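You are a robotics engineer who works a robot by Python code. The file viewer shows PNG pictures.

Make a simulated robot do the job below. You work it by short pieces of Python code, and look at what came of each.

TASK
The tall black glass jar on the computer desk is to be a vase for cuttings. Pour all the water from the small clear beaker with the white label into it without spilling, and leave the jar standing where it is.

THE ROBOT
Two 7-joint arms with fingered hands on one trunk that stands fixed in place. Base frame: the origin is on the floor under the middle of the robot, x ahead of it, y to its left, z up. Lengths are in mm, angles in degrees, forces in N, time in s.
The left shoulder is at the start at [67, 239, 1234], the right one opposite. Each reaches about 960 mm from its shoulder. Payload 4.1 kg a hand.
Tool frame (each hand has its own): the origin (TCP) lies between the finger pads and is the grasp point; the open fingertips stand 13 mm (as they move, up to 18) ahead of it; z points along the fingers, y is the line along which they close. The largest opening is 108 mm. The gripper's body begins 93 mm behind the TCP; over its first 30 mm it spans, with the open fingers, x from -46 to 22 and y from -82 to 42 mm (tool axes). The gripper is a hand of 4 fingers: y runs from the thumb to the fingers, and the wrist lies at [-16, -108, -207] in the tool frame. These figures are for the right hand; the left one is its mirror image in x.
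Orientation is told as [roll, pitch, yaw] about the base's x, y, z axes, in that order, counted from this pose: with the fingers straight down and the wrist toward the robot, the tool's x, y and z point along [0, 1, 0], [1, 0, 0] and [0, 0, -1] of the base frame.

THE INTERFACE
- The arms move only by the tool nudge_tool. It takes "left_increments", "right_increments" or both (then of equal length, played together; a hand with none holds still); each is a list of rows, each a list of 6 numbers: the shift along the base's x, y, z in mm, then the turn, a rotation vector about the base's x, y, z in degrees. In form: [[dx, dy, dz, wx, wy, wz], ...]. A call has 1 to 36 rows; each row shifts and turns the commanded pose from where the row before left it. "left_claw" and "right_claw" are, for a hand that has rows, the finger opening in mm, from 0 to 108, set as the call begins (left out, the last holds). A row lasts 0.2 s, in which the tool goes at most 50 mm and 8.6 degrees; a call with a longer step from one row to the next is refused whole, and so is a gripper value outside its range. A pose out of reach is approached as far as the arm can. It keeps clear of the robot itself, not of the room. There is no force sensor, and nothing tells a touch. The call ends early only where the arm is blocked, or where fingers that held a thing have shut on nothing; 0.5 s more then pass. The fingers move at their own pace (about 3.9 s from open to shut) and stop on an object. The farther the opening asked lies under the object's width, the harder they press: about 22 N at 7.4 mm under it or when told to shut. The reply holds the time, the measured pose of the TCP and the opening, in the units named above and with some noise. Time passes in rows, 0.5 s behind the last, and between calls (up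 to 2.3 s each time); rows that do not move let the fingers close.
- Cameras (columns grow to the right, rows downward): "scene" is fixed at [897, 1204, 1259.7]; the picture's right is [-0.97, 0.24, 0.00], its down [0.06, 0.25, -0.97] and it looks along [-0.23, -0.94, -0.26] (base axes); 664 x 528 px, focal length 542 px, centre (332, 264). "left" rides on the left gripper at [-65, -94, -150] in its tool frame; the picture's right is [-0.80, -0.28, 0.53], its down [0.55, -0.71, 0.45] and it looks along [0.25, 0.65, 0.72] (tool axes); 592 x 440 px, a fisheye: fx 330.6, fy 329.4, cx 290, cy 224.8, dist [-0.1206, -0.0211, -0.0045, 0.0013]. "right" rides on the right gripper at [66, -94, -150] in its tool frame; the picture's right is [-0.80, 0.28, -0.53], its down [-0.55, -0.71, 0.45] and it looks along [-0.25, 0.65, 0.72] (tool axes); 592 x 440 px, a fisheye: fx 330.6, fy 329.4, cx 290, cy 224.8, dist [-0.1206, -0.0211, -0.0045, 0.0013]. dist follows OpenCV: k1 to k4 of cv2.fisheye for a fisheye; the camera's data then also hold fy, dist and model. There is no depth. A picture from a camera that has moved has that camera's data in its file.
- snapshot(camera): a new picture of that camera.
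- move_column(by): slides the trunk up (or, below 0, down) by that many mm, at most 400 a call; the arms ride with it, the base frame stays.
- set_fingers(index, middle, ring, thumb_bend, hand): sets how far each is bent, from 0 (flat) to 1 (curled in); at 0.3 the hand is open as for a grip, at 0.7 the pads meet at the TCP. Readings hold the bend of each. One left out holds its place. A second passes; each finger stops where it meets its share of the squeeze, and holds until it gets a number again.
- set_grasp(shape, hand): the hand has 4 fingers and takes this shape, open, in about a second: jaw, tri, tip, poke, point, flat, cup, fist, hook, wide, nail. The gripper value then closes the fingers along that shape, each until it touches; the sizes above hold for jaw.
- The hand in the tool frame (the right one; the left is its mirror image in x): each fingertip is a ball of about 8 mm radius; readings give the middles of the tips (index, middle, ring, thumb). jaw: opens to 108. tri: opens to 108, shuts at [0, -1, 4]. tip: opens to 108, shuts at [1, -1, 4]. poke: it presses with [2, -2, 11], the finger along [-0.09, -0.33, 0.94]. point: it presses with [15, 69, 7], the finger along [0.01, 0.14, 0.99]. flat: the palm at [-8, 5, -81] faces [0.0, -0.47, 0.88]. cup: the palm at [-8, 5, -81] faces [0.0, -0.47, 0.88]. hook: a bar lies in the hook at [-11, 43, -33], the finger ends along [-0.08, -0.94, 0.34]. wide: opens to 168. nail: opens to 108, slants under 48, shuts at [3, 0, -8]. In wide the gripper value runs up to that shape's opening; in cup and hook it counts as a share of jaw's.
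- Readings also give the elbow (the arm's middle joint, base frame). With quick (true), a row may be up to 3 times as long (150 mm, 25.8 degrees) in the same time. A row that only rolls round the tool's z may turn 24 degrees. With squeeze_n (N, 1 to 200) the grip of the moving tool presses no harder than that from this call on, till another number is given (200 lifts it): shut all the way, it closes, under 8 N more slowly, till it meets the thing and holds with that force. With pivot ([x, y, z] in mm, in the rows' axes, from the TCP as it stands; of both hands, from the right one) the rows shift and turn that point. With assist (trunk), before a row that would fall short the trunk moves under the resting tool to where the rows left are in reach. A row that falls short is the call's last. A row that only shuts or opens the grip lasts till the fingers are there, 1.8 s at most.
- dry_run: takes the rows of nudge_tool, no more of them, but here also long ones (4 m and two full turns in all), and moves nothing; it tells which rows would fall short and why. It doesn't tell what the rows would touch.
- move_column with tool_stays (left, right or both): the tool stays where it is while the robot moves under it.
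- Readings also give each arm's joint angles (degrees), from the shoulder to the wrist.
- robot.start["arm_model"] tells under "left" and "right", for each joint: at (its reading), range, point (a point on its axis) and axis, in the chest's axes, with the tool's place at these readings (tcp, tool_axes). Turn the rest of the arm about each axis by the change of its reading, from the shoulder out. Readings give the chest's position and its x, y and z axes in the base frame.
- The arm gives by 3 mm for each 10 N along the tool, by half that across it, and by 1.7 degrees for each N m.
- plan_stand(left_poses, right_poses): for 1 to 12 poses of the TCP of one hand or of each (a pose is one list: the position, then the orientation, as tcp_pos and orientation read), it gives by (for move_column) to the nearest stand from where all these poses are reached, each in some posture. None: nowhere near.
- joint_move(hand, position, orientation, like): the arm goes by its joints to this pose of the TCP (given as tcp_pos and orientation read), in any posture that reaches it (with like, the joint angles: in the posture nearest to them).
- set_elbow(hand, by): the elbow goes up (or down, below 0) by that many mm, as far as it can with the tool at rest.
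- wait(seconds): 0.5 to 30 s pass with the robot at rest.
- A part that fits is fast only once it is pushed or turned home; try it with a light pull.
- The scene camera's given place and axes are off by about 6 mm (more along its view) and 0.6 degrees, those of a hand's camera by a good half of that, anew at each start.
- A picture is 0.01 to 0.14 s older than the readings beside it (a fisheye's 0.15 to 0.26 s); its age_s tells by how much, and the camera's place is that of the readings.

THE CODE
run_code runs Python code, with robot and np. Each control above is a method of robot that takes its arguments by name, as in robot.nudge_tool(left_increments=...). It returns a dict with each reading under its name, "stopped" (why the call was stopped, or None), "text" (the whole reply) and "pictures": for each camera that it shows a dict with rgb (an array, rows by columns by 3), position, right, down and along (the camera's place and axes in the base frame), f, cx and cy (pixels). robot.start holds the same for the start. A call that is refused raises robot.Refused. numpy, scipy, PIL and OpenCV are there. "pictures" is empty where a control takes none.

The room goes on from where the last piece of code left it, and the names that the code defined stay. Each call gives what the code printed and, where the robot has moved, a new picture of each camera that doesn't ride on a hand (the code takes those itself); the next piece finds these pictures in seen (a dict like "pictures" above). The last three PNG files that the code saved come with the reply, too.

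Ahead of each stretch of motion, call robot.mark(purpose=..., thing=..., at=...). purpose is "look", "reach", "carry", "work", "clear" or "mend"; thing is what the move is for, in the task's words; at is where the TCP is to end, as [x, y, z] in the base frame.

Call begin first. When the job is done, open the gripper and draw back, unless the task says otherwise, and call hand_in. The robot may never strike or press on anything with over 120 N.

Request:
begin()

```text
The code runs in /workdir/runs/start0.
t: 0.0
left_tcp_pos: [467.6, 487.8, 1293.0]
left_orientation: [-0.1, 0.1, 0.0]
left_width: 107.7
left_shape: jaw
left_bend: [0.3, 0.3, 0.3, 0.3]
left_fingertips: [[-9.5, 61.0, 4.2], [9.8, 61.0, 3.9], [27.6, 62.2, 0.1], [7.6, -60.5, 1.4]]
left_joint angles: [-8.8, 100.1, 46.7, 120.4, 97.8, -86.1, 35.3]
left_elbow: [83.1, 614.0, 1321.8]
right_tcp_pos: [554.4, 99.5, 1241.6]
right_orientation: [0.0, 0.0, -0.1]
right_width: 107.8
right_shape: jaw
right_bend: [0.3, 0.3, 0.3, 0.3]
right_fingertips: [[9.1, 61.6, 4.0], [-9.8, 62.1, 3.8], [-28.1, 62.2, -0.1], [-6.6, -60.9, 2.1]]
right_joint angles: [101.0, 26.2, -51.5, 90.4, -115.0, 107.6, -103.5]
right_elbow: [464.1, -239.8, 1357.3]
trunk travel left (down, up): [-741.0, 199.0]
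chest position: [4.4, 3.2, 1234.2]
chest axes: [[1.0, -0.0002, -0.0033], [0.0002, 1.0, -0.0023], [0.0033, 0.0023, 1.0]]
at 0 s; pictures: scene
```

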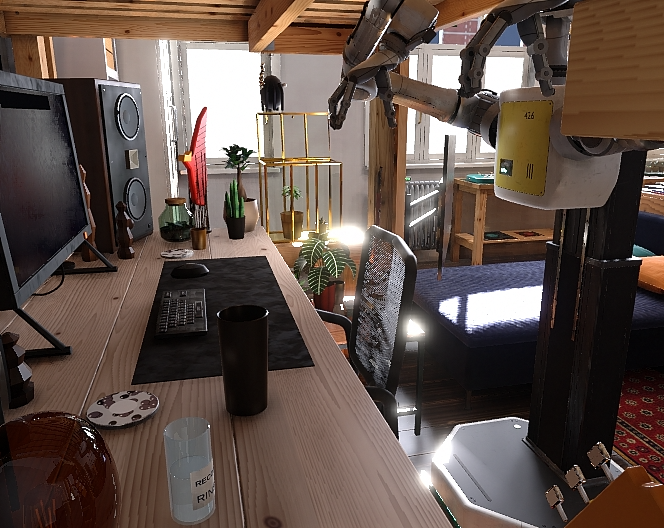

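```python
from PIL import Image
import json
print(robot.start.keys())
print(robot.start['arm_model'])
P={}
for c in ['scene','left','right']:
    r=robot.snapshot(camera=c)
    p=r['pictures'][c]; P[c]=p
    print(c,{k:v for k,v in p.items() if k!='rgb'})
    im=Image.fromarray(p['rgb']); im.resize((im.width*2,im.height*2),Image.LANCZOS).save(c+'0.png')
print(r['text'])
```

```text
dict_keys(['stopped', 'text', 't', 'left_tcp_pos', 'left_orientation', 'left_width', 'left_shape', 'left_bend', 'left_fingertips', 'left_joint angles', 'left_elbow', 'right_tcp_pos', 'right_orientation', 'right_width', 'right_shape', 'right_bend', 'right_fingertips', 'right_joint angles', 'right_elbow', 'trunk travel left (down, up)', 'chest position', 'chest axes', 'pictures', 'arm_model'])
{'left': {'at': [-8.78, 100.06, 46.7, 120.35, 97.77, -86.09, 35.35], 'range': [[-66.0, 170.0], [-23.0, 147.0], [-147.0, 147.0], [2.0, 144.0], [-164.0, 164.0], [-115.0, 115.0], [-172.0, 172.0]], 'point': [[65.9, 162.9, 0.9], [62.6, 236.4, 1.3], [60.3, 349.4, 21.8], [79.9, 610.0, 88.8], [164.6, 574.1, 149.6], [349.1, 497.1, 270.8], [382.4, 497.3, 227.0]], 'axis': [[0.001, -0.9547, -0.2977], [0.9888, 0.0454, -0.1424], [0.0195, -0.9838, -0.1783], [0.6179, 0.1521, -0.7714], [-0.6881, 0.5792, -0.437], [-0.4604, -0.8141, -0.354], [-0.6064, -0.0028, 0.7952]], 'slides': [False, False, False, False, False, False, False], 'tcp': [458.5, 481.7, 64.4], 'tool_axes': [[0.0004, 1.0, 0.0039], [1.0, -0.0005, 0.0057], [0.0057, 0.0039, -1.0]]}, 'right': {'at': [100.99, 26.15, -51.46, 90.35, -114.98, 107.64, -103.45], 'range': [[-66.0, 170.0], [-23.0, 147.0], [-147.0, 147.0], [2.0, 144.0], [-164.0, 164.0], [-115.0, 115.0], [-172.0, 172.0]], 'point': [[65.9, -168.5, 0.1], [87.2, -234.5, 24.8], [198.4, -245.2, 51.1], [458.1, -241.2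, 124.4], [488.0, -146.2, 171.7], [436.2, 76.9, 218.5], [469.5, 77.0, 174.7]], 'axis': [[-0.001, -0.956, 0.2933], [0.1937, -0.288, -0.9379], [0.9689, -0.0937, 0.2289], [-0.2473, -0.3686, 0.8961], [-0.0063, 0.9254, 0.3789], [-0.7738, 0.2355, -0.588], [0.6055, 0.0025, -0.7958]], 'slides': [False, False, False, False, False, False, False], 'tcp': [545.4, 93.8, 12.1], 'tool_axes': [[0.0008, 1.0, 0.0037], [1.0, -0.0008, 0.0047], [0.0047, 0.0037, -1.0]]}}
scene {'position': array([ 897. , 1204. , 1259.7]), 'right': array([-0.9717,  0.2362,  0.    ]), 'down': array([ 0.0605,  0.2489, -0.9666]), 'along': array([-0.2284, -0.9393, -0.2561]), 'f': 542.1, 'cx': 332.0, 'cy': 264.0, 'age_s': 0.118}
left {'position': array([ 375.7,  421.1, 1443.2]), 'right': array([-0.2842, -0.7977, -0.5318]), 'down': array([-0.7052,  0.5498, -0.4478]), 'along': array([ 0.6496,  0.2478, -0.7188]), 'f': 330.6, 'cx': 290.0, 'cy': 224.8, 'fy': 329.4, 'dist': array([-0.1206, -0.0211, -0.0045,  0.0013]), 'model': 'fisheye', 'age_s': 0.173}
right {'position': array([ 458.8,  164.7, 1391.6]), 'right': array([ 0.2832, -0.7969,  0.5335]), 'down': array([-0.707 , -0.5494, -0.4454]), 'along': array([ 0.6481, -0.2511, -0.7189]), 'f': 330.6, 'cx': 290.0, 'cy': 224.8, 'fy': 329.4, 'dist': array([-0.1206, -0.0211, -0.0045,  0.0013]), 'model': 'fisheye', 'age_s': 0.2}
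taken
at 0 s; pictures: scene0.png, left0.png, right0.png
```

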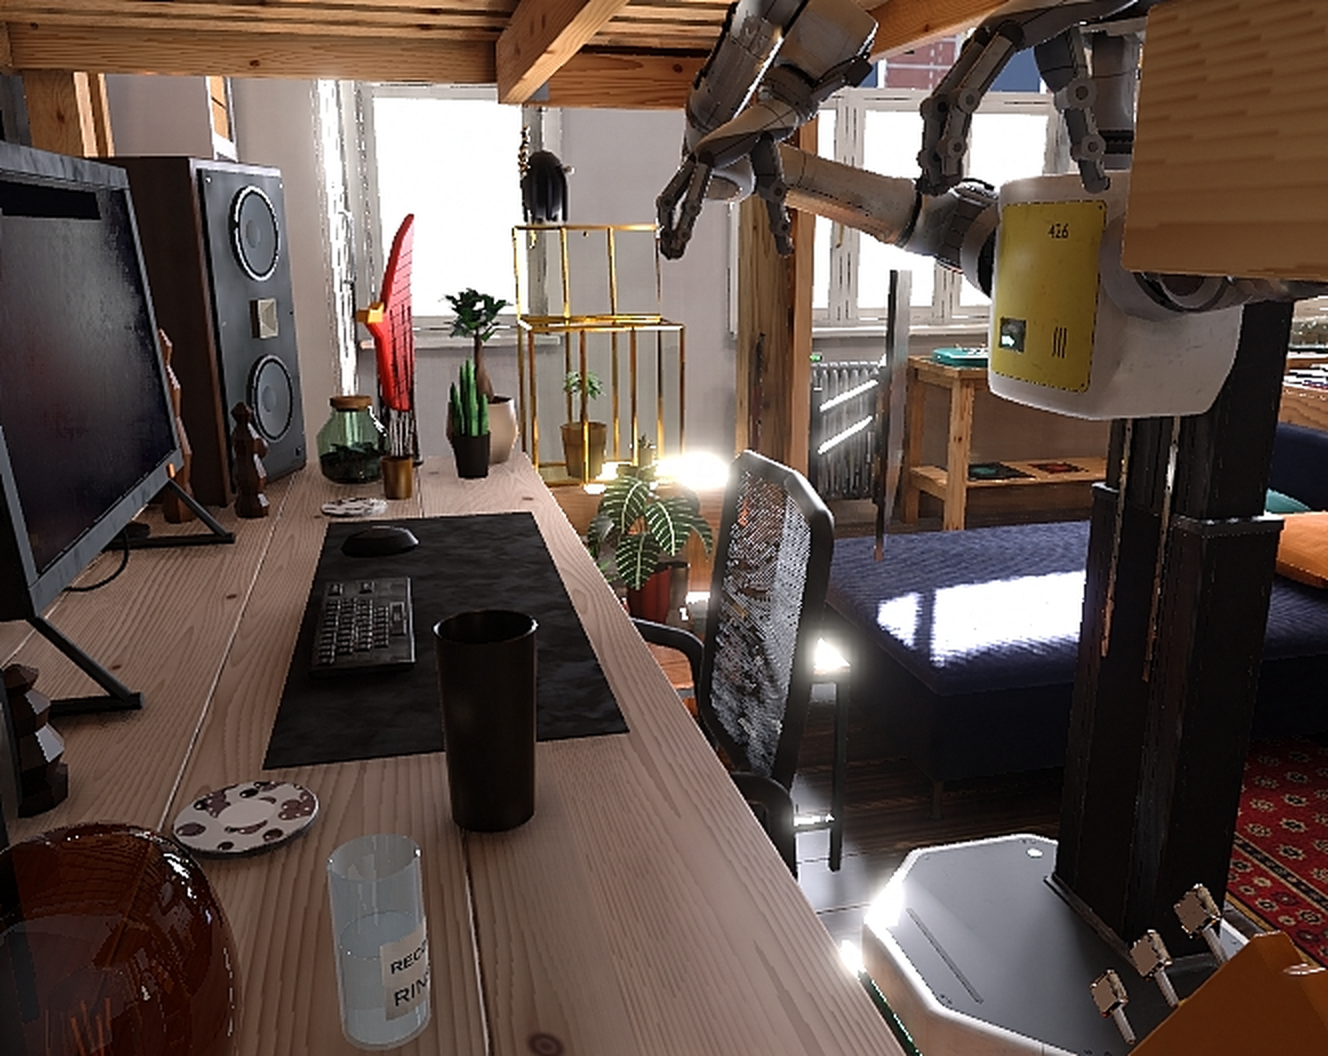

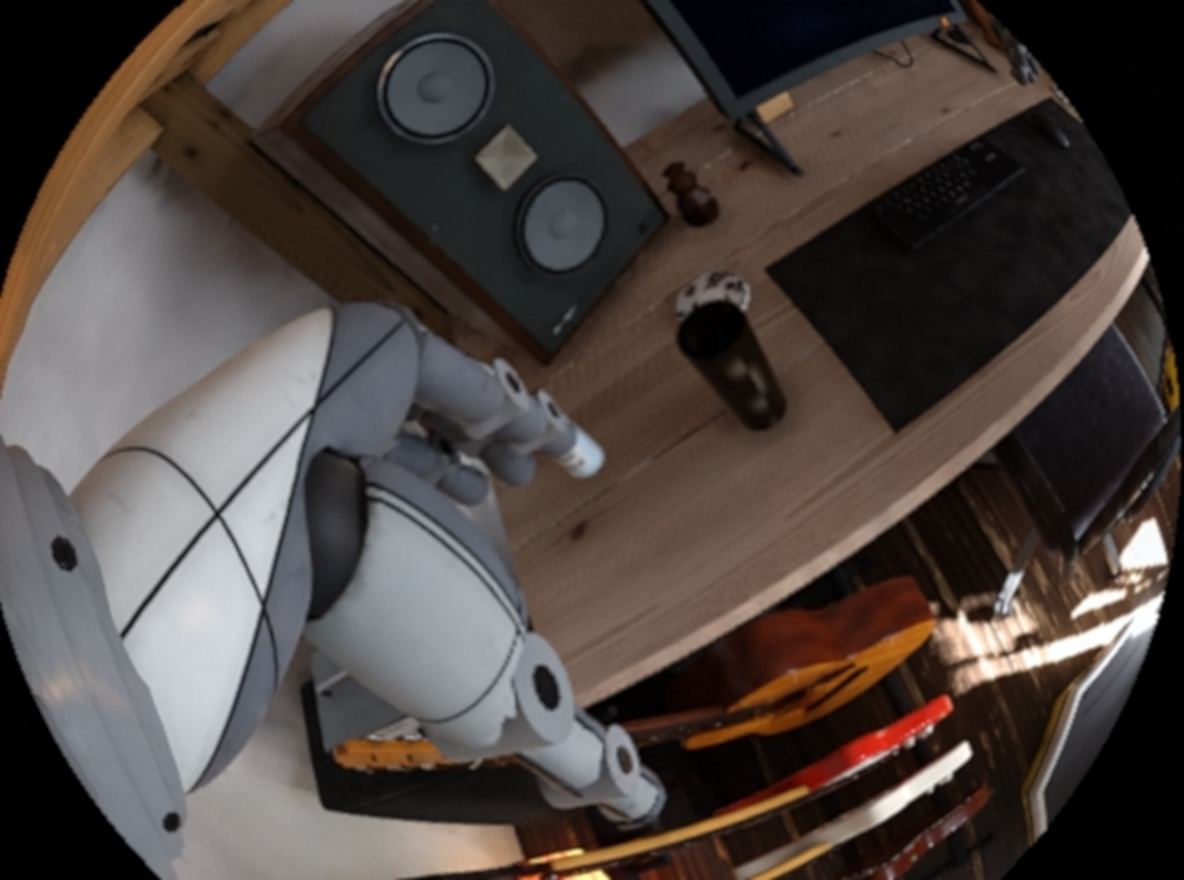

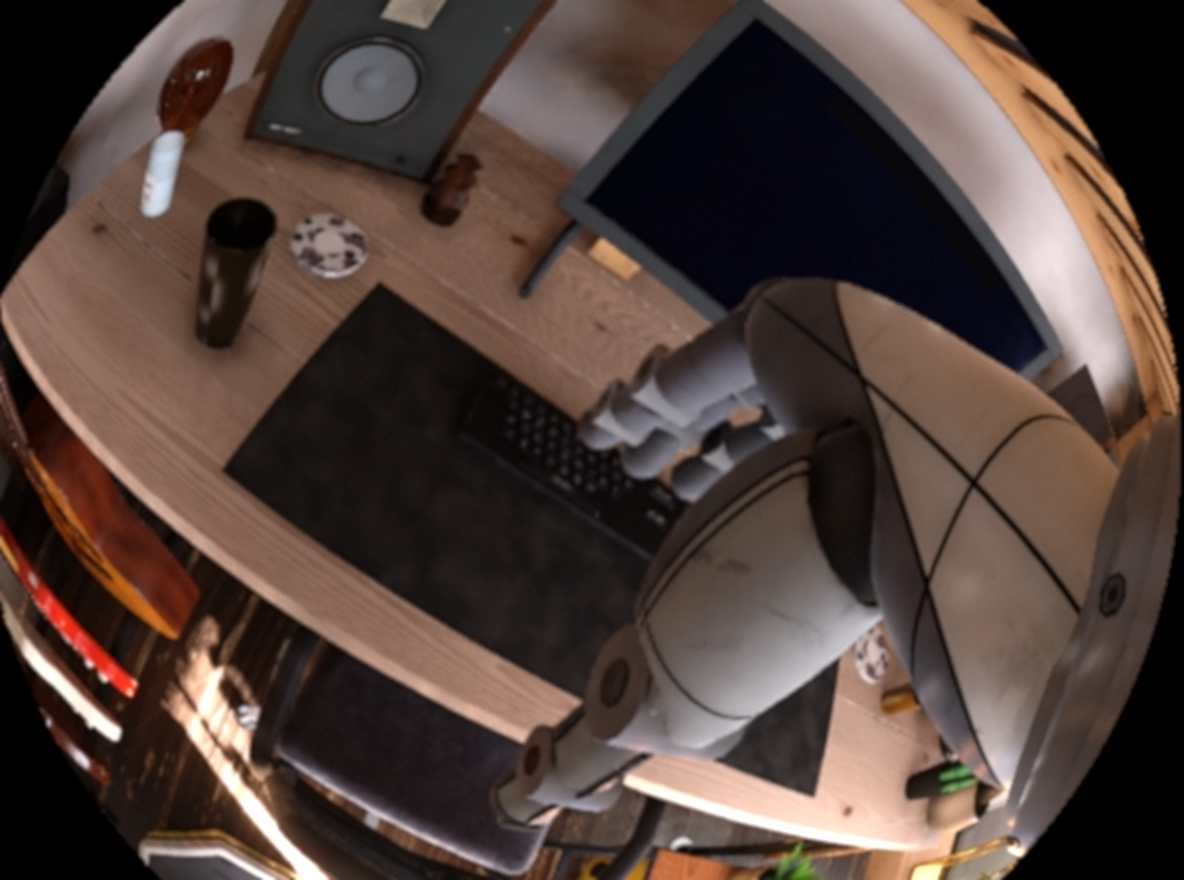

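```python
import cv2
from PIL import ImageDraw
def ray(p,u,v):
    if p.get('model')=='fisheye':
        K=np.array([[p['f'],0,p['cx']],[0,p['fy'],p['cy']],[0,0,1.]])
        xd=(u-p['cx'])/p['f']; yd=(v-p['cy'])/p['fy']; td=np.hypot(xd,yd); k=p['dist']
        th=td
        for i in range(30):
            f=th*(1+k[0]*th**2+k[1]*th**4+k[2]*th**6+k[3]*th**8)-td
            df=1+3*k[0]*th**2+5*k[1]*th**4+7*k[2]*th**6+9*k[3]*th**8
            th-=f/df
        s=np.sin(th)/max(td,1e-9)
        d=xd*s*p['right']+yd*s*p['down']+np.cos(th)*p['along']
    else:
        d=(u-p['cx'])/p['f']*p['right']+(v-p['cy'])/p['f']*p['down']+p['along']
    return np.array(p['position'],float),d/np.linalg.norm(d)
def proj(p,X):
    X=np.atleast_2d(X)-p['position']
    x=X@p['right'];y=X@p['down'];z=X@p['along']
    if p.get('model')=='fisheye':
        r=np.hypot(x,y);th=np.arctan2(r,z);k=p['dist']
        td=th*(1+k[0]*th**2+k[1]*th**4+k[2]*th**6+k[3]*th**8)
        return np.c_[p['cx']+p['f']*td*x/r,p['cy']+p['fy']*td*y/r]
    return np.c_[p['cx']+p['f']*x/z,p['cy']+p['f']*y/z]
def tri(obs):
    A=np.zeros((3,3));b=np.zeros(3);rs=[]
    for p,u,v in obs:
        o,d=ray(p,u,v);M=np.eye(3)-np.outer(d,d);A+=M;b+=M@o;rs.append((o,M))
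    X=np.linalg.solve(A,b)
    return X.round(1),[round(float(np.linalg.norm(M@(X-o))),1) for o,M in rs]
def onz(p,u,v,z):
    o,d=ray(p,u,v);return o+d*(z-o[2])/d[2]
def crop(p,box,s,name,gamma=1.0,pts=None,grid=10):
    a=p['rgb'][box[1]:box[3],box[0]:box[2]]
    a=(255*(a/255.)**gamma).astype(np.uint8)
    im=Image.fromarray(a).resize((a.shape[1]*s,a.shape[0]*s),Image.BICUBIC)
    d=ImageDraw.Draw(im)
    for u in range((box[0]//grid+1)*grid,box[2],grid):
        x=(u-box[0]+.5)*s; d.line([x,0,x,6],fill='yellow'); d.text((x-8,7),str(u),fill='yellow')
    for v in range((box[1]//grid+1)*grid,box[3],grid):
        y=(v-box[1]+.5)*s; d.line([0,y,6,y],fill='yellow'); d.text((8,y-5),str(v),fill='yellow')
    if pts is not None:
        for u,v in pts:
            x=(u-box[0]+.5)*s;y=(v-box[1]+.5)*s; d.ellipse([x-1,y-1,x+1,y+1],fill='lime')
    im.save(name)
crop(P['scene'],(130,290,330,528),5,'a.png',0.6)
crop(P['left'],(250,110,470,260),6,'b.png',0.6)
crop(P['right'],(30,10,230,250),5,'c.png',0.6)
```

```text
at 0 s; pictures: a.png, b.png, c.png
```

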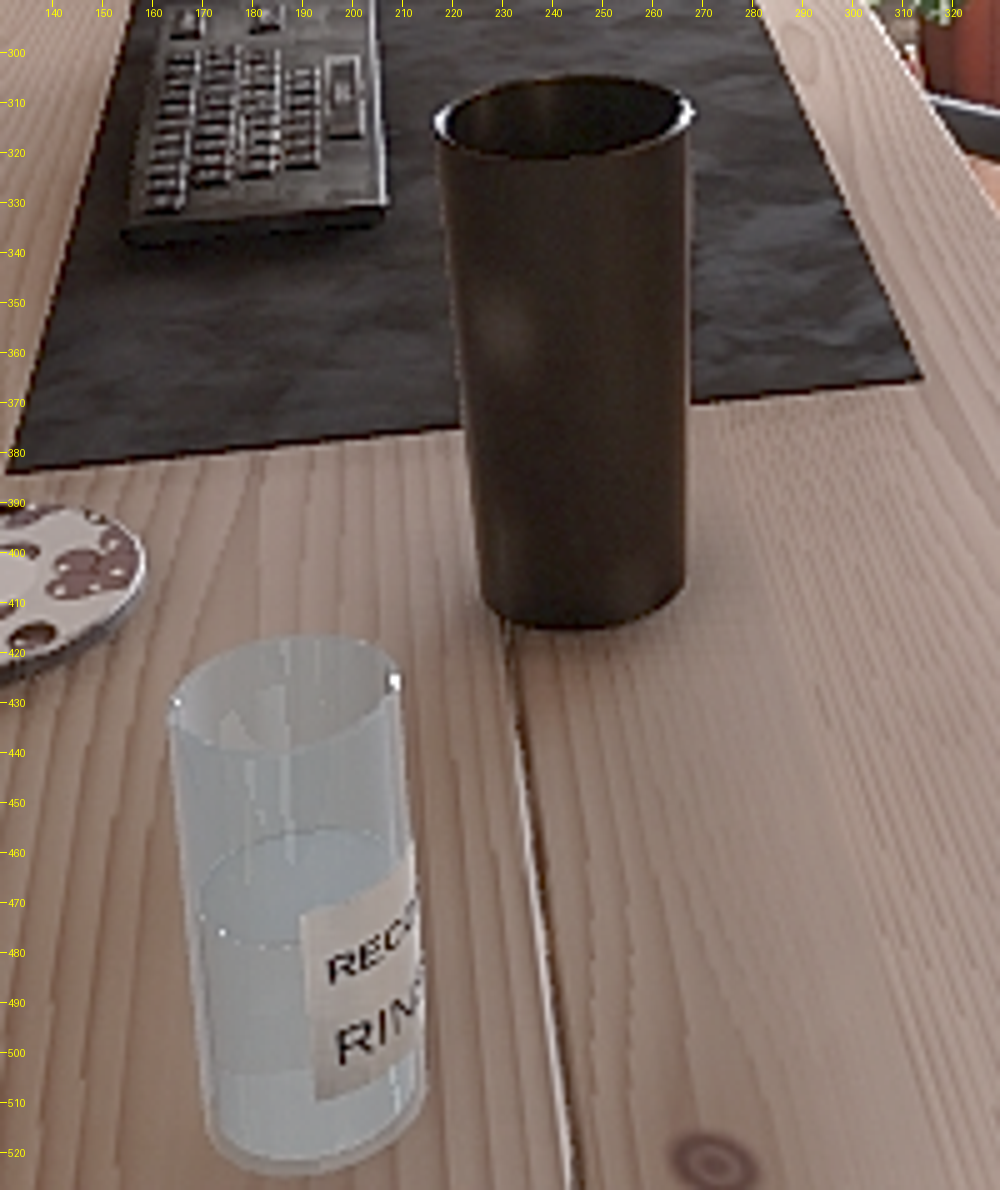

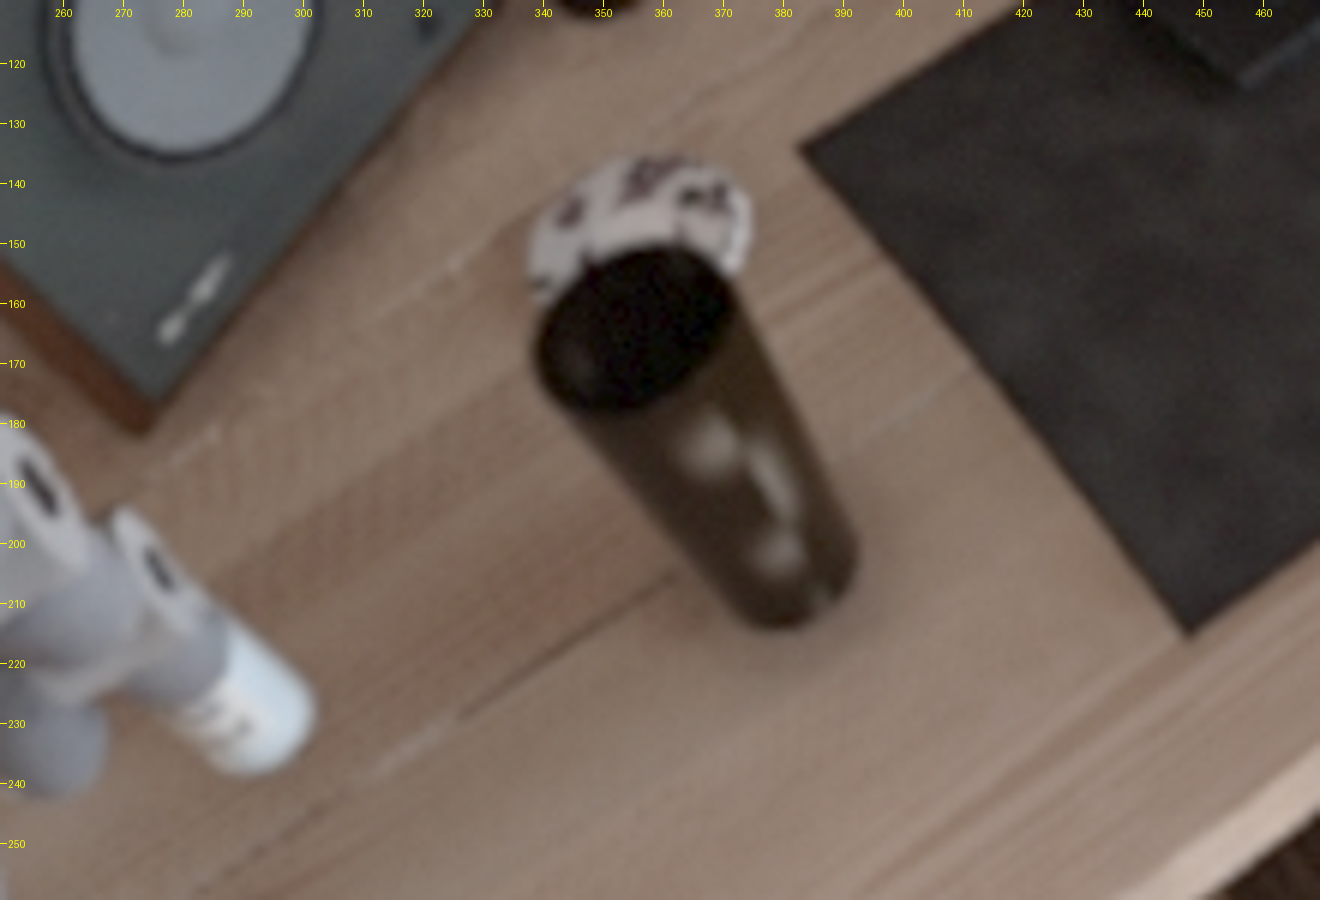

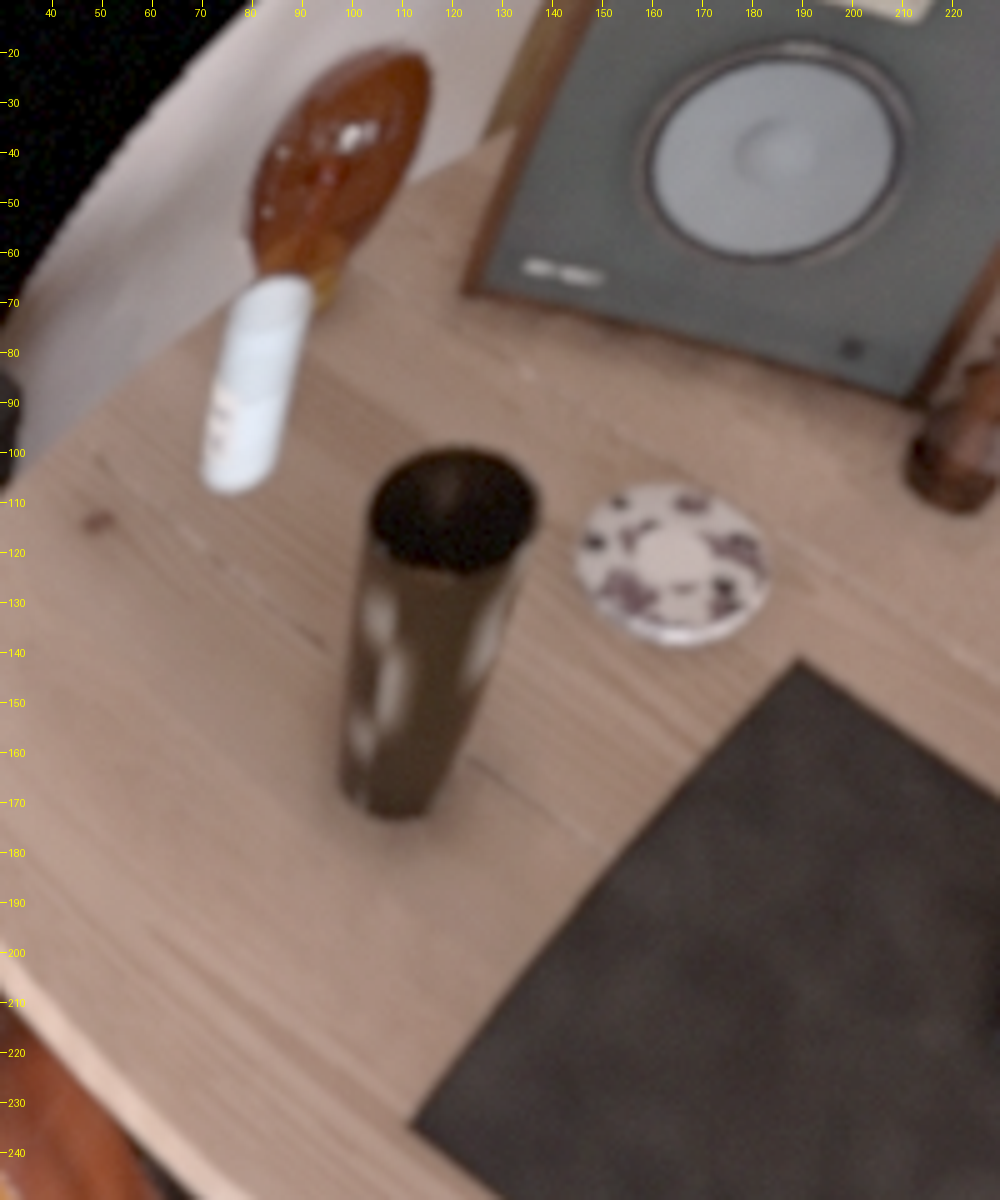

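```python
S,L,Rr=P['scene'],P['left'],P['right']
feat={
'mat far':[(S,130.5,384.3),(L,382.3,134.2),(Rr,189.3,141)],
'mat near':[(S,314.3,365.3),(L,447.5,216),(Rr,111.8,234.8)],
'knot':[(S,272,522.3),(L,288.7,265),(Rr,49,113.8)],
'jar top':[(S,242.2,312.8),(L,355,164.2),(Rr,120.3,111.3)],
'beaker top':[(S,186.3,428),(Rr,84,70.5)],
'beaker bot':[(S,192.5,510.5),(L,292,229.5),(Rr,77,102)],
'coaster':[(S,123,408),(Rr,163.8,121.5)],
}
for k,o in feat.items():
    print(k,tri(o))
    if len(o)==3:
        print('   ',tri(o[:2])[0],tri([o[0],o[2]])[0],tri(o[1:])[0])
```

```text
mat far (array([1030.9,  287.7,  810.9]), [6.3, 1.6, 6.1])
    [1032.7  288.6  813.7] [1030.8  286.3  810.7] [1031.3  288.5  806.2]
mat near (array([704.9, 292.2, 813.5]), [5.4, 4.5, 5.9])
    [707.2 295.7 816.9] [703.9 288.3 813.4] [708.2 293.5 800.6]
knot (array([835. , 679.3, 811.9]), [5.5, 2.5, 6.7])
    [838.  680.  814.4] [834.2 677.3 810.6] [832.4 680.1 811.4]
jar top (array([840.9, 406.7, 968.8]), [6.2, 2.2, 5.4])
    [842.8 407.8 971.1] [840.6 404.5 969.1] [841.7 408.5 963.6]
beaker top (array([924.9, 633.3, 919.1]), [4.5, 4.5])
beaker bot (array([925. , 635.8, 810.4]), [4.6, 4.3, 7.9])
    [927.6 637.4 814.4] [923.7 633.2 808.1] [925.3 638.  806.7]
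coaster (array([1032.5,  375.7,  814.9]), [5.6, 5.6])
at 0 s; pictures: none, as the robot has not moved
```

```python
def avg(c,n=6):
    ps=[robot.snapshot(camera=c)['pictures'][c] for i in range(n)]
    p=dict(ps[-1]); p['rgb']=np.mean([q['rgb'].astype(float) for q in ps],0).astype(np.uint8)
    for k in ['position','right','down','along']: p[k]=np.mean([q[k] for q in ps],0)
    return p
S,L,Rr=avg('scene'),avg('left'),avg('right')
crop(S,(300,180,664,528),3,'a.png',0.55,grid=20)
crop(L,(130,140,592,440),3,'b.png',0.5,grid=20)
crop(Rr,(0,150,400,440),3,'c.png',0.5,grid=20)
print(robot.snapshot(camera='scene')['text'])
```

```text
taken
at 0 s; pictures: a.png, b.png, c.png
```

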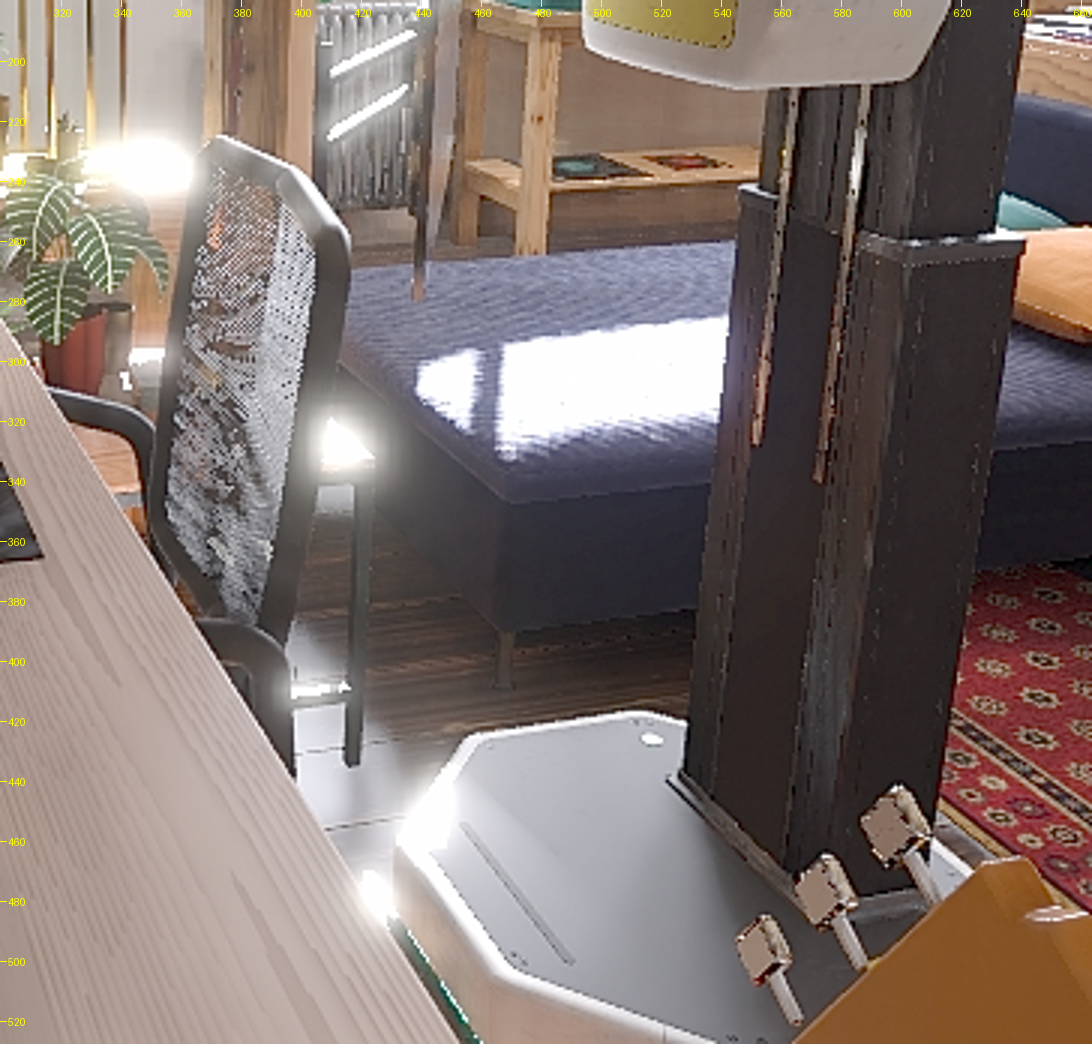

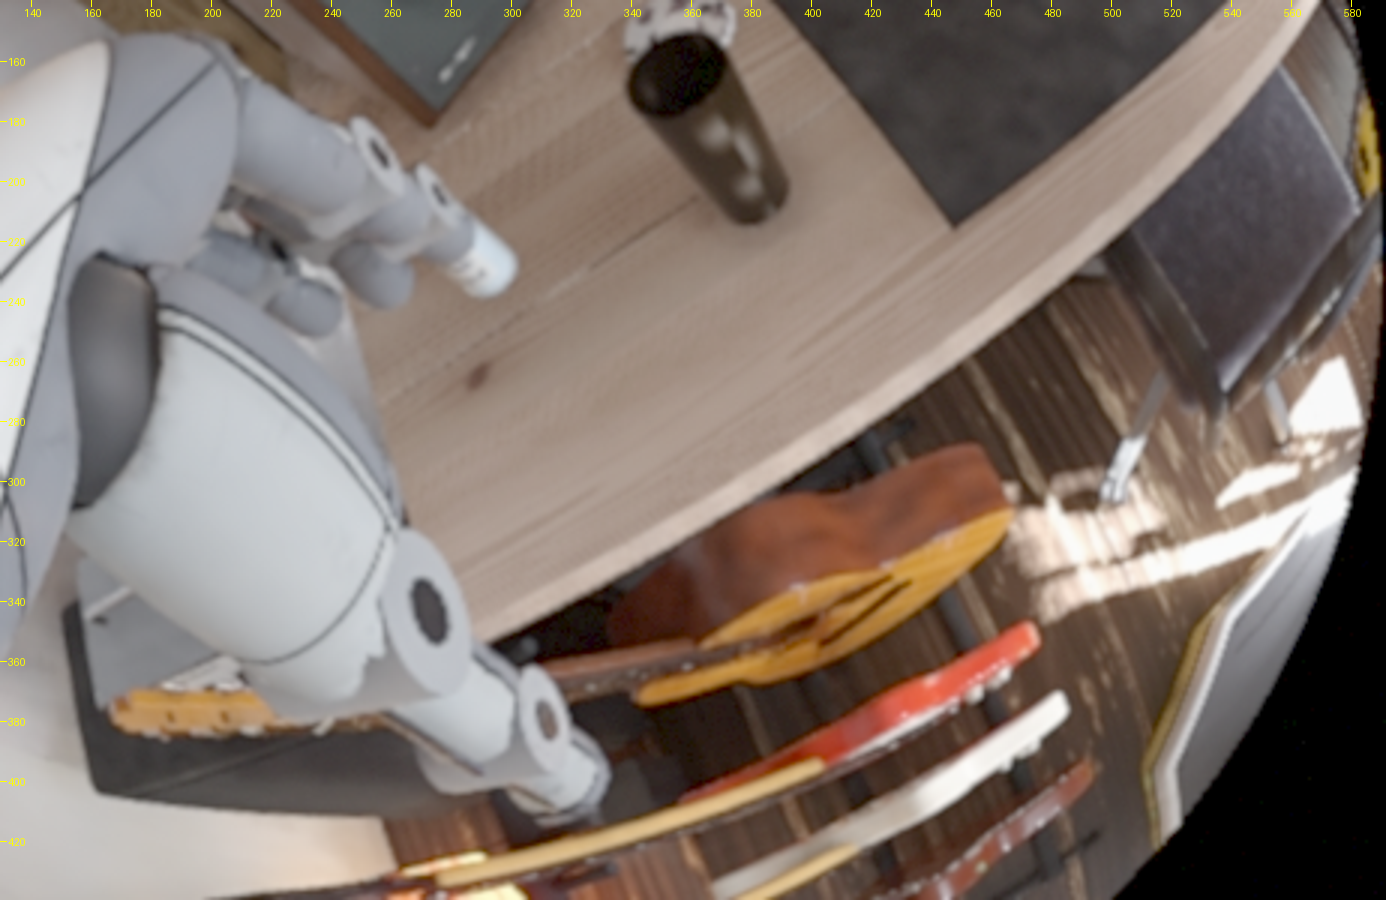

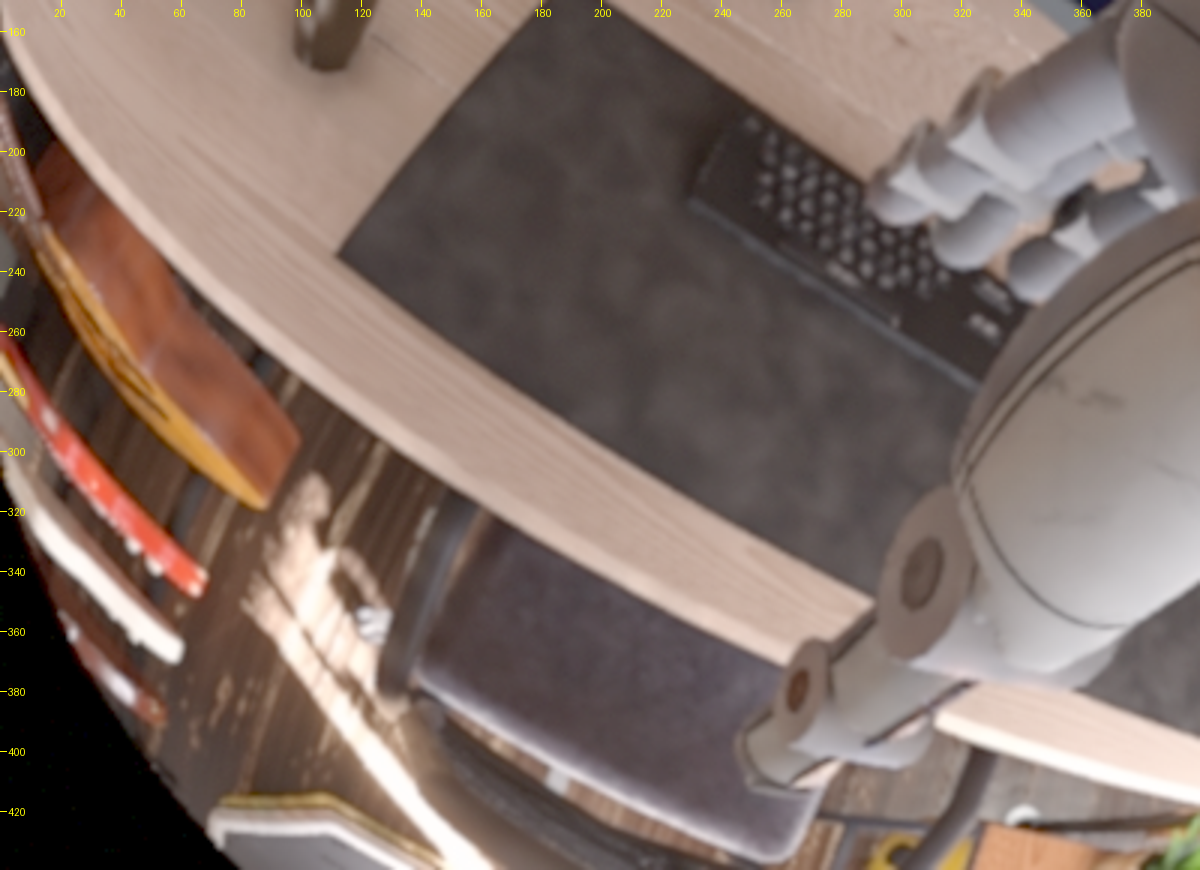

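```python
from scipy.spatial.transform import Rotation as Rot
from scipy.optimize import least_squares
R0=np.array([[0,1,0],[1,0,0],[0,0,-1.]]).T
def o2R(o): return Rot.from_euler('xyz',o,degrees=True).as_matrix()@R0
def R2o(R): return Rot.from_matrix(R@R0.T).as_euler('xyz',degrees=True)
def rv(v): return Rot.from_rotvec(np.array(v,float),degrees=True).as_matrix()
AM=robot.start['arm_model']
def fk(q,chest,hand='left'):
    m=AM[hand];R=np.eye(3);t=np.zeros(3);pts=[]
    for i in range(7):
        a=np.array(m['axis'][i]);a/=np.linalg.norm(a);p=np.array(m['point'][i])
        pts.append(R@p+t+chest)
        Ri=rv(a*(q[i]-m['at'][i]));t=R@(p-Ri@p)+t;R=R@Ri
    return R@np.array(m['tcp'])+t+chest,R@np.array(m['tool_axes']).T,np.array(pts)
rng=np.array(AM['left']['range'])
def ik(p,R,chest,q0):
    def f(q):
        a,B,_=fk(q,chest)
        return np.r_[a-p,Rot.from_matrix(B@R.T).as_rotvec(degrees=True)*5,(q-q0)*0.01]
    s=least_squares(f,np.clip(q0,rng[:,0]+1,rng[:,1]-1),bounds=(rng[:,0],rng[:,1]))
    return s.x,np.linalg.norm(s.fun[:6])
Rside=np.array([[0,0,-1.],[0,1,0],[1,0,0]]).T
print(R2o(Rside))
print('desk edge',[onz(S,u,v,812).round() for u,v in [(300,288),(400,440),(455,525)]],onz(L,293,350,811),onz(L,258,275,811),onz(Rr,60,82,811))
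print('chair', [ (lambda o,d:(o+d*(x-o[0])/d[0]).round())(*ray(S,u,v)) for x in (400,450,500) for u,v in [(373,225),(398,238)]])
print('guitar head',tri([(S,635,467),(L,168,375)]))
print('globe',tri([(S,48,482),(Rr,98,42)]))
for yaw in (-10,0,10):
  for z in (870,):
    R=rv([0,0,yaw])@Rside
    print(yaw,robot.plan_stand(left_poses=[[925,634,z,*R2o(R).tolist()]])['text'])
    for cz in (850,900,950,1000):
        ch=np.array([4.4,3.2,cz]);q,e=ik(np.array([925,634,z]),R,ch,np.array([80,30,0,30,0,0,0.]))
        print('  ',cz,q.round(),round(e,1),fk(q,ch)[2][3].round())
```

```text
[-90.   0.  90.]
desk edge [array([ 645., -207.,  812.]), array([637., 553., 812.]), array([637., 729., 812.])] [626.16038596 744.85333684 811.        ] [864.07734647 774.42588632 811.        ] [933.7982404 772.4948199 811.       ]
chair [array([ 400., -320.,  957.]), array([ 400., -107.,  962.]), array([ 450., -167.,  987.]), array([450.,  25., 992.]), array([ 500.,  -14., 1018.]), array([ 500.,  156., 1022.])]
guitar head (array([ 603.3,  934.5, 1024.8]), [8.1, 8.1])
globe (array([1044.3,  720.5,  928.9]), [8.9, 8.9])
-10 by: None
   850 [ 76.  25.  64.  38. -11. -20.  56.] 0.0 [460. 332. 819.]
   900 [ 73.  24.  65.  38.  -3. -17.  50.] 0.0 [455. 334. 843.]
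   950 [ 69.  24.  63.  36.   6. -14.  45.] 0.0 [447. 341. 869.]
   1000 [64. 25. 56. 31. 18. -8. 41.] 0.0 [436. 357. 899.]
0 by: None
   850 [ 86.  42. 147.   2. -28.  11. -12.] 25.2 [428. 419. 878.]
   900 [ 86.  22. 101.  37. -12.  -7.  19.] 0.0 [469. 305. 907.]
   950 [79. 21. 92. 36. -2. -5. 20.] 0.0 [464. 312. 915.]
   1000 [72. 22. 83. 31. 10. -1. 20.] 0.0 [454. 327. 929.]
10 by: None
   850 [ 88.  39. 147.   2. -34.  25.  -6.] 18.0 [440. 395. 879.]
   900 [ 84.  37. 147.   2. -42.  26.   3.] 15.1 [442. 391. 902.]
   950 [81. 20. 97. 35. 14.  7. -1.] 0.0 [467. 302. 925.]
   1000 [74. 21. 84. 29. 25. 12.  3.] 0.0 [457. 321. 937.]
at 0 s; pictures: scene
```

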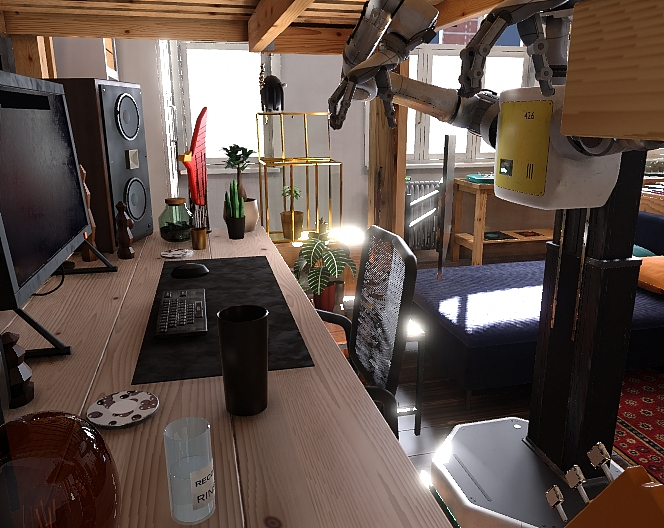

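```python
import time
t=time.time()
u=np.array([858,395,0.]);u/=np.linalg.norm(u)
for back in (0,5,10,20,30,45,60):
  out=[]
  for yaw in (-15,-5,5):
    R=rv([0,0,yaw])@Rside
    p=np.array([925,634,875])-u*back
    out.append(robot.plan_stand(left_poses=[[*p.tolist(),*R2o(R).tolist()]])['text'])
  print(back,out)
print(time.time()-t)
# max reach shoulder-wrist
for q4 in (2,10,15,20,25,30,40,50):
    a,B,pts=fk([80,20,90,q4,0,0,0],np.zeros(3)); print(q4,np.linalg.norm(pts[5]-pts[1]).round(1),np.linalg.norm(a-pts[5]).round(1),pts[1].round(),pts[5].round())
```

```text
0 ['by: None', 'by: None', 'by: None']
5 ['by: None', 'by: None', 'by: None']
10 ['by: None', 'by: None', 'by: None']
20 ['by: None', 'by: None', 'by: None']
30 ['by: -400.0', 'by: -300.0', 'by: -300.0']
45 ['by: -300.0', 'by: -300.0', 'by: -300.0']
60 ['by: -300.0', 'by: -300.0', 'by: -300.0']
3.4010393619537354
2 716.9 234.1 [ 87. 231.  18.] [ 778.  332. -145.]
10 718.7 234.1 [ 87. 231.  18.] [ 775.  376. -131.]
15 718.1 234.1 [ 87. 231.  18.] [ 770.  402. -121.]
20 716.1 234.1 [ 87. 231.  18.] [ 763.  429. -112.]
25 712.8 234.1 [ 87. 231.  18.] [ 753.  454. -102.]
30 708.2 234.1 [ 87. 231.  18.] [741. 479. -92.]
40 694.9 234.1 [ 87. 231.  18.] [711. 524. -73.]
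50 676.4 234.1 [ 87. 231.  18.] [672. 562. -54.]
at 0 s; pictures: scene
```

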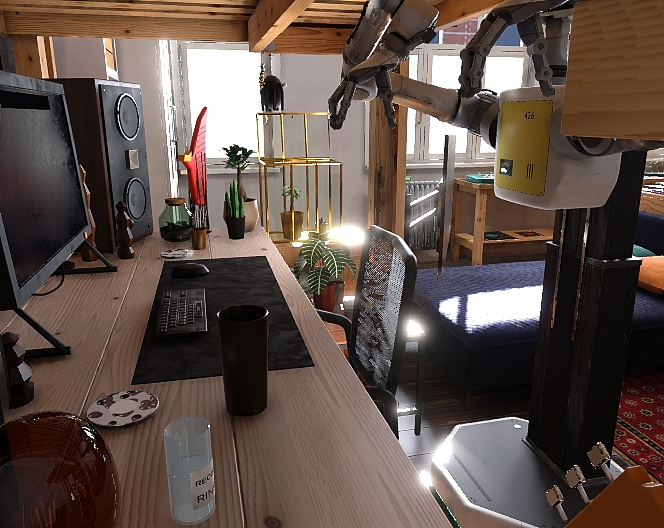

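```python
st=robot.start
p0=np.array(st['left_tcp_pos']);Rs=o2R(st['left_orientation'])
def row(p1,R1,p2,R2): return [*(np.array(p2)-p1).tolist(),*Rot.from_matrix(R2@R1.T).as_rotvec(degrees=True).tolist()]
for yaw in (-5,):
  R=rv([0,0,yaw])@Rside
  for z in (875,875+260,875+300,875+340):
    for fw in (-15,0,10,20):
      p=np.array([925,634,z])+u*fw
      r=robot.dry_run(left_increments=[row(p0,Rs,p-[120,0,0],R),[120,0,0,0,0,0]])
      print(yaw,z,fw,r['text'])
print(r.keys())
```

```text
-5 875 -15 left hand would fall short: row 2 (row 2: the arm is stretched; short by 68.0 mm and 0.0 degrees; the last pose is in reach with the trunk moved by -150.0 mm; with assist the robot looks for a place from which the rows are in reach)
left fingertips at the last pose, as now bent (base frame): [[919.0, 687.0, 885.0], [919.0, 687.0, 866.0], [915.0, 688.0, 848.0], [906.0, 565.0, 869.0]]
-5 875 0 left hand would fall short: row 2 (row 2: the arm is stretched; short by 86.0 mm and 0.0 degrees; the last pose is in reach with the trunk moved by -150.0 mm; with assist the robot looks for a place from which the rows are in reach)
left fingertips at the last pose, as now bent (base frame): [[932.0, 693.0, 885.0], [932.0, 693.0, 866.0], [928.0, 694.0, 848.0], [920.0, 572.0, 869.0]]
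-5 875 10 left hand would fall short: row 2 (row 2: the arm is stretched; short by 98.0 mm and 0.0 degrees; the last pose is in reach with the trunk moved by -200.0 mm; with assist the robot looks for a place from which the rows are in reach)
left fingertips at the last pose, as now bent (base frame): [[941.0, 697.0, 885.0], [941.0, 697.0, 866.0], [937.0, 698.0, 848.0], [929.0, 576.0, 869.0]]
-5 875 20 left hand would fall short: row 2 (row 2: the arm is stretched; short by 108.0 mm and 0.0 degrees; the last pose is in reach with the trunk moved by -250.0 mm; with assist the robot looks for a place from which the rows are in reach)
left fingertips at the last pose, as now bent (base frame): [[950.0, 701.0, 885.0], [950.0, 701.0, 866.0], [946.0, 703.0, 848.0], [938.0, 580.0, 869.0]]
-5 1135 -15 every row is in reach
left fingertips at the last pose, as now bent (base frame): [[919.0, 687.0, 1145.0], [919.0, 687.0, 1126.0], [915.0, 688.0, 1108.0], [906.0, 565.0, 1129.0]]
-5 1135 0 every row is in reach
left fingertips at the last pose, as now bent (base frame): [[932.0, 693.0, 1145.0], [932.0, 693.0, 1126.0], [928.0, 694.0, 1108.0], [920.0, 572.0, 1129.0]]
-5 1135 10 every row is in reach
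left fingertips at the last pose, as now bent (base frame): [[941.0, 697.0, 1145.0], [941.0, 697.0, 1126.0], [937.0, 698.0, 1108.0], [929.0, 576.0, 1129.0]]
-5 1135 20 left hand would fall short: row 2 (row 2: the arm is stretched; short by 6.0 mm and 0.0 degrees; another posture of the arm reaches the last pose; with assist the robot looks for a place from which the rows are in reach)
left fingertips at the last pose, as now bent (base frame): [[950.0, 701.0, 1145.0], [950.0, 701.0, 1126.0], [946.0, 703.0, 1108.0], [938.0, 580.0, 1129.0]]
-5 1175 -15 every row is in reach
left fingertips at the last pose, as now bent (base frame): [[919.0, 687.0, 1185.0], [919.0, 687.0, 1166.0], [915.0, 688.0, 1148.0], [906.0, 565.0, 1169.0]]
-5 1175 0 every row is in reach
left fingertips at the last pose, as now bent (base frame): [[932.0, 693.0, 1185.0], [932.0, 693.0, 1166.0], [928.0, 694.0, 1148.0], [920.0, 572.0, 1169.0]]
-5 1175 10 every row is in reach
left fingertips at the last pose, as now bent (base frame): [[941.0, 697.0, 1185.0], [941.0, 697.0, 1166.0], [937.0, 698.0, 1148.0], [929.0, 576.0, 1169.0]]
-5 1175 20 every row is in reach
left fingertips at the last pose, as now bent (base frame): [[950.0, 701.0, 1185.0], [950.0, 701.0, 1166.0], [946.0, 703.0, 1148.0], [938.0, 580.0, 1169.0]]
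-5 1215 -15 every row is in reach
left fingertips at the last pose, as now bent (base frame): [[919.0, 687.0, 1225.0], [919.0, 687.0, 1206.0], [915.0, 688.0, 1188.0], [906.0, 565.0, 1209.0]]
-5 1215 0 every row is in reach
left fingertips at the last pose, as now bent (base frame): [[932.0, 693.0, 1225.0], [932.0, 693.0, 1206.0], [928.0, 694.0, 1188.0], [920.0, 572.0, 1209.0]]
-5 1215 10 every row is in reach
left fingertips at the last pose, as now bent (base frame): [[941.0, 697.0, 1225.0], [941.0, 697.0, 1206.0], [937.0, 698.0, 1188.0], [929.0, 576.0, 1209.0]]
-5 1215 20 left hand would fall short: row 2 (row 2: joint 7 at its end (1 is at the shoulder); short by 6.0 mm and 0.0 degrees; another posture of the arm reaches the last pose; with assist the robot looks for a place from which the rows are in reach)
left fingertips at the last pose, as now bent (base frame): [[950.0, 701.0, 1225.0], [950.0, 701.0, 1206.0], [946.0, 703.0, 1188.0], [938.0, 580.0, 1209.0]]
dict_keys(['stopped', 'text', 'left hand would fall short', 'left fingertips at the last pose, as now bent (base frame)', 'pictures'])
at 0 s; pictures: scene
```

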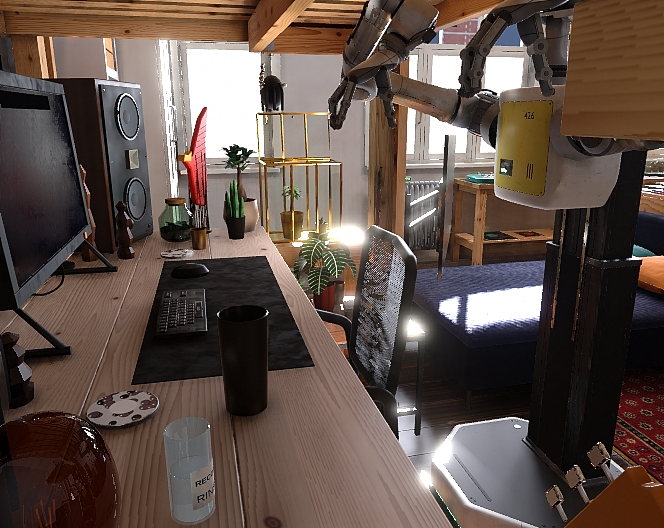

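```python
def circ(c,r,n=60,ax=None):
    t=np.linspace(0,2*np.pi,n,endpoint=False)
    if ax is None: e1,e2=np.array([1.,0,0]),np.array([0,1.,0])
    else:
        ax=np.array(ax)/np.linalg.norm(ax);e1=np.cross(ax,[1,0.01,0.02]);e1/=np.linalg.norm(e1);e2=np.cross(ax,e1)
    return np.array(c)+r*(np.outer(np.cos(t),e1)+np.outer(np.sin(t),e2))
def fitc(p,pts,z):
    X=np.array([onz(p,u,v,z) for u,v in pts])[:,:2]
    s=least_squares(lambda a:np.linalg.norm(X-a[:2],axis=1)-a[2],[*X.mean(0),30]);return s.x.round(1),s.fun.round(1)
print('jar rim',fitc(S,[(216,315),(268.3,312),(245,304.3),(230,306.2),(260,305.6),(240,321.3),(255,319.3),(225,320)],969))
print('jar bot',fitc(S,[(225.5,407),(230,412.6),(244,415.4),(258,412.5),(266.3,405)],813))
print('bk rim',fitc(S,[(163,432),(209.4,425),(192,416.4),(175,419.5),(203,418),(182,440),(198,436.5),(168,438)],921))
print('bk bot',fitc(S,[(170.3,514),(176,522),(187,524.6),(202,521),(212,513),(214.7,506)],813))
for z in (865,870,875):print('water',z,fitc(S,[(169.3,470),(176,459.5),(194,455.3),(205,457.5),(174,476),(186,479)],z))
for z in (650,700): print('armrest',onz(Rr,130,380,z).round(),onz(Rr,150,318,z).round(),onz(L,525,275,z).round())
print('seat corner',tri([(Rr,138,378),(L,538,270)]), onz(Rr,262,435,500).round())
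for x in (350,400,450,500):
    X=[(lambda o,d:(o+d*(x-o[0])/d[0]))(*ray(S,u,v)) for u,v in [(373,225),(398,238),(415,260),(397,385)]]
    print(x,np.round(X).tolist(),'\n   R',proj(Rr,X).round().tolist(),'L',proj(L,X).round().tolist())
crop(Rr,(90,330,300,440),6,'a.png',0.4)
crop(L,(480,170,592,330),6,'b.png',0.4)
```

```text
jar rim (array([844. , 392.4,  39.4]), array([ 1.3,  0.9, -0.5, -0.9,  0.5, -0.5, -0.8, -0. ]))
jar bot (array([845.2, 400.5,  32.9]), array([ 0.1, -0.1,  0. ,  0.1, -0.1]))
bk rim (array([928.5, 630.8,  25.1]), array([ 0.4,  0.6, -0.6, -0. ,  0.2, -0.6, -0.2,  0.3]))
bk bot (array([928.5, 631.8,  25.6]), array([-0.1,  0. ,  0.2, -0.1, -0.1,  0.1]))
water 865 (array([929.1, 622.8,  22.7]), array([-0.2,  0.9, -0.7,  0.2, -0.7,  0.6]))
water 870 (array([928.7, 630.2,  22.4]), array([-0.2,  0.9, -0.7,  0.1, -0.7,  0.6]))
water 875 (array([928.3, 637.6,  22.1]), array([-0.2,  0.9, -0.7,  0.1, -0.7,  0.5]))
armrest [475. 118. 650.] [645. 136. 650.] [503. 168. 650.]
armrest [474. 121. 700.] [632. 138. 700.] [495. 184. 700.]
seat corner (array([494.3,  96.6, 579.1]), [0.9, 0.9]) [ 493. -314.  500.]
350 [[350.0, -474.0, 926.0], [350.0, -239.0, 932.0], [350.0, -107.0, 899.0], [350.0, -208.0, 481.0]] 
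   R [[387.0, 491.0], [315.0, 496.0], [245.0, 486.0], [215.0, 458.0]] L [[587.0, 153.0], [598.0, 181.0], [600.0, 213.0], [586.0, 255.0]]
400 [[400.0, -320.0, 957.0], [400.0, -107.0, 962.0], [400.0, 13.0, 932.0], [400.0, -79.0, 552.0]] 
   R [[361.0, 482.0], [271.0, 475.0], [193.0, 452.0], [186.0, 435.0]] L [[592.0, 151.0], [597.0, 183.0], [590.0, 218.0], [574.0, 260.0]]
450 [[450.0, -167.0, 987.0], [450.0, 25.0, 992.0], [450.0, 133.0, 965.0], [450.0, 50.0, 623.0]] 
   R [[320.0, 461.0], [207.0, 431.0], [129.0, 392.0], [151.0, 402.0]] L [[591.0, 150.0], [585.0, 187.0], [567.0, 227.0], [555.0, 266.0]]
500 [[500.0, -14.0, 1018.0], [500.0, 156.0, 1022.0], [500.0, 253.0, 998.0], [500.0, 179.0, 694.0]] 
   R [[253.0, 414.0], [129.0, 351.0], [67.0, 306.0], [111.0, 356.0]] L [[579.0, 152.0], [553.0, 196.0], [520.0, 238.0], [525.0, 273.0]]
at 0 s; pictures: a.png, b.png
```

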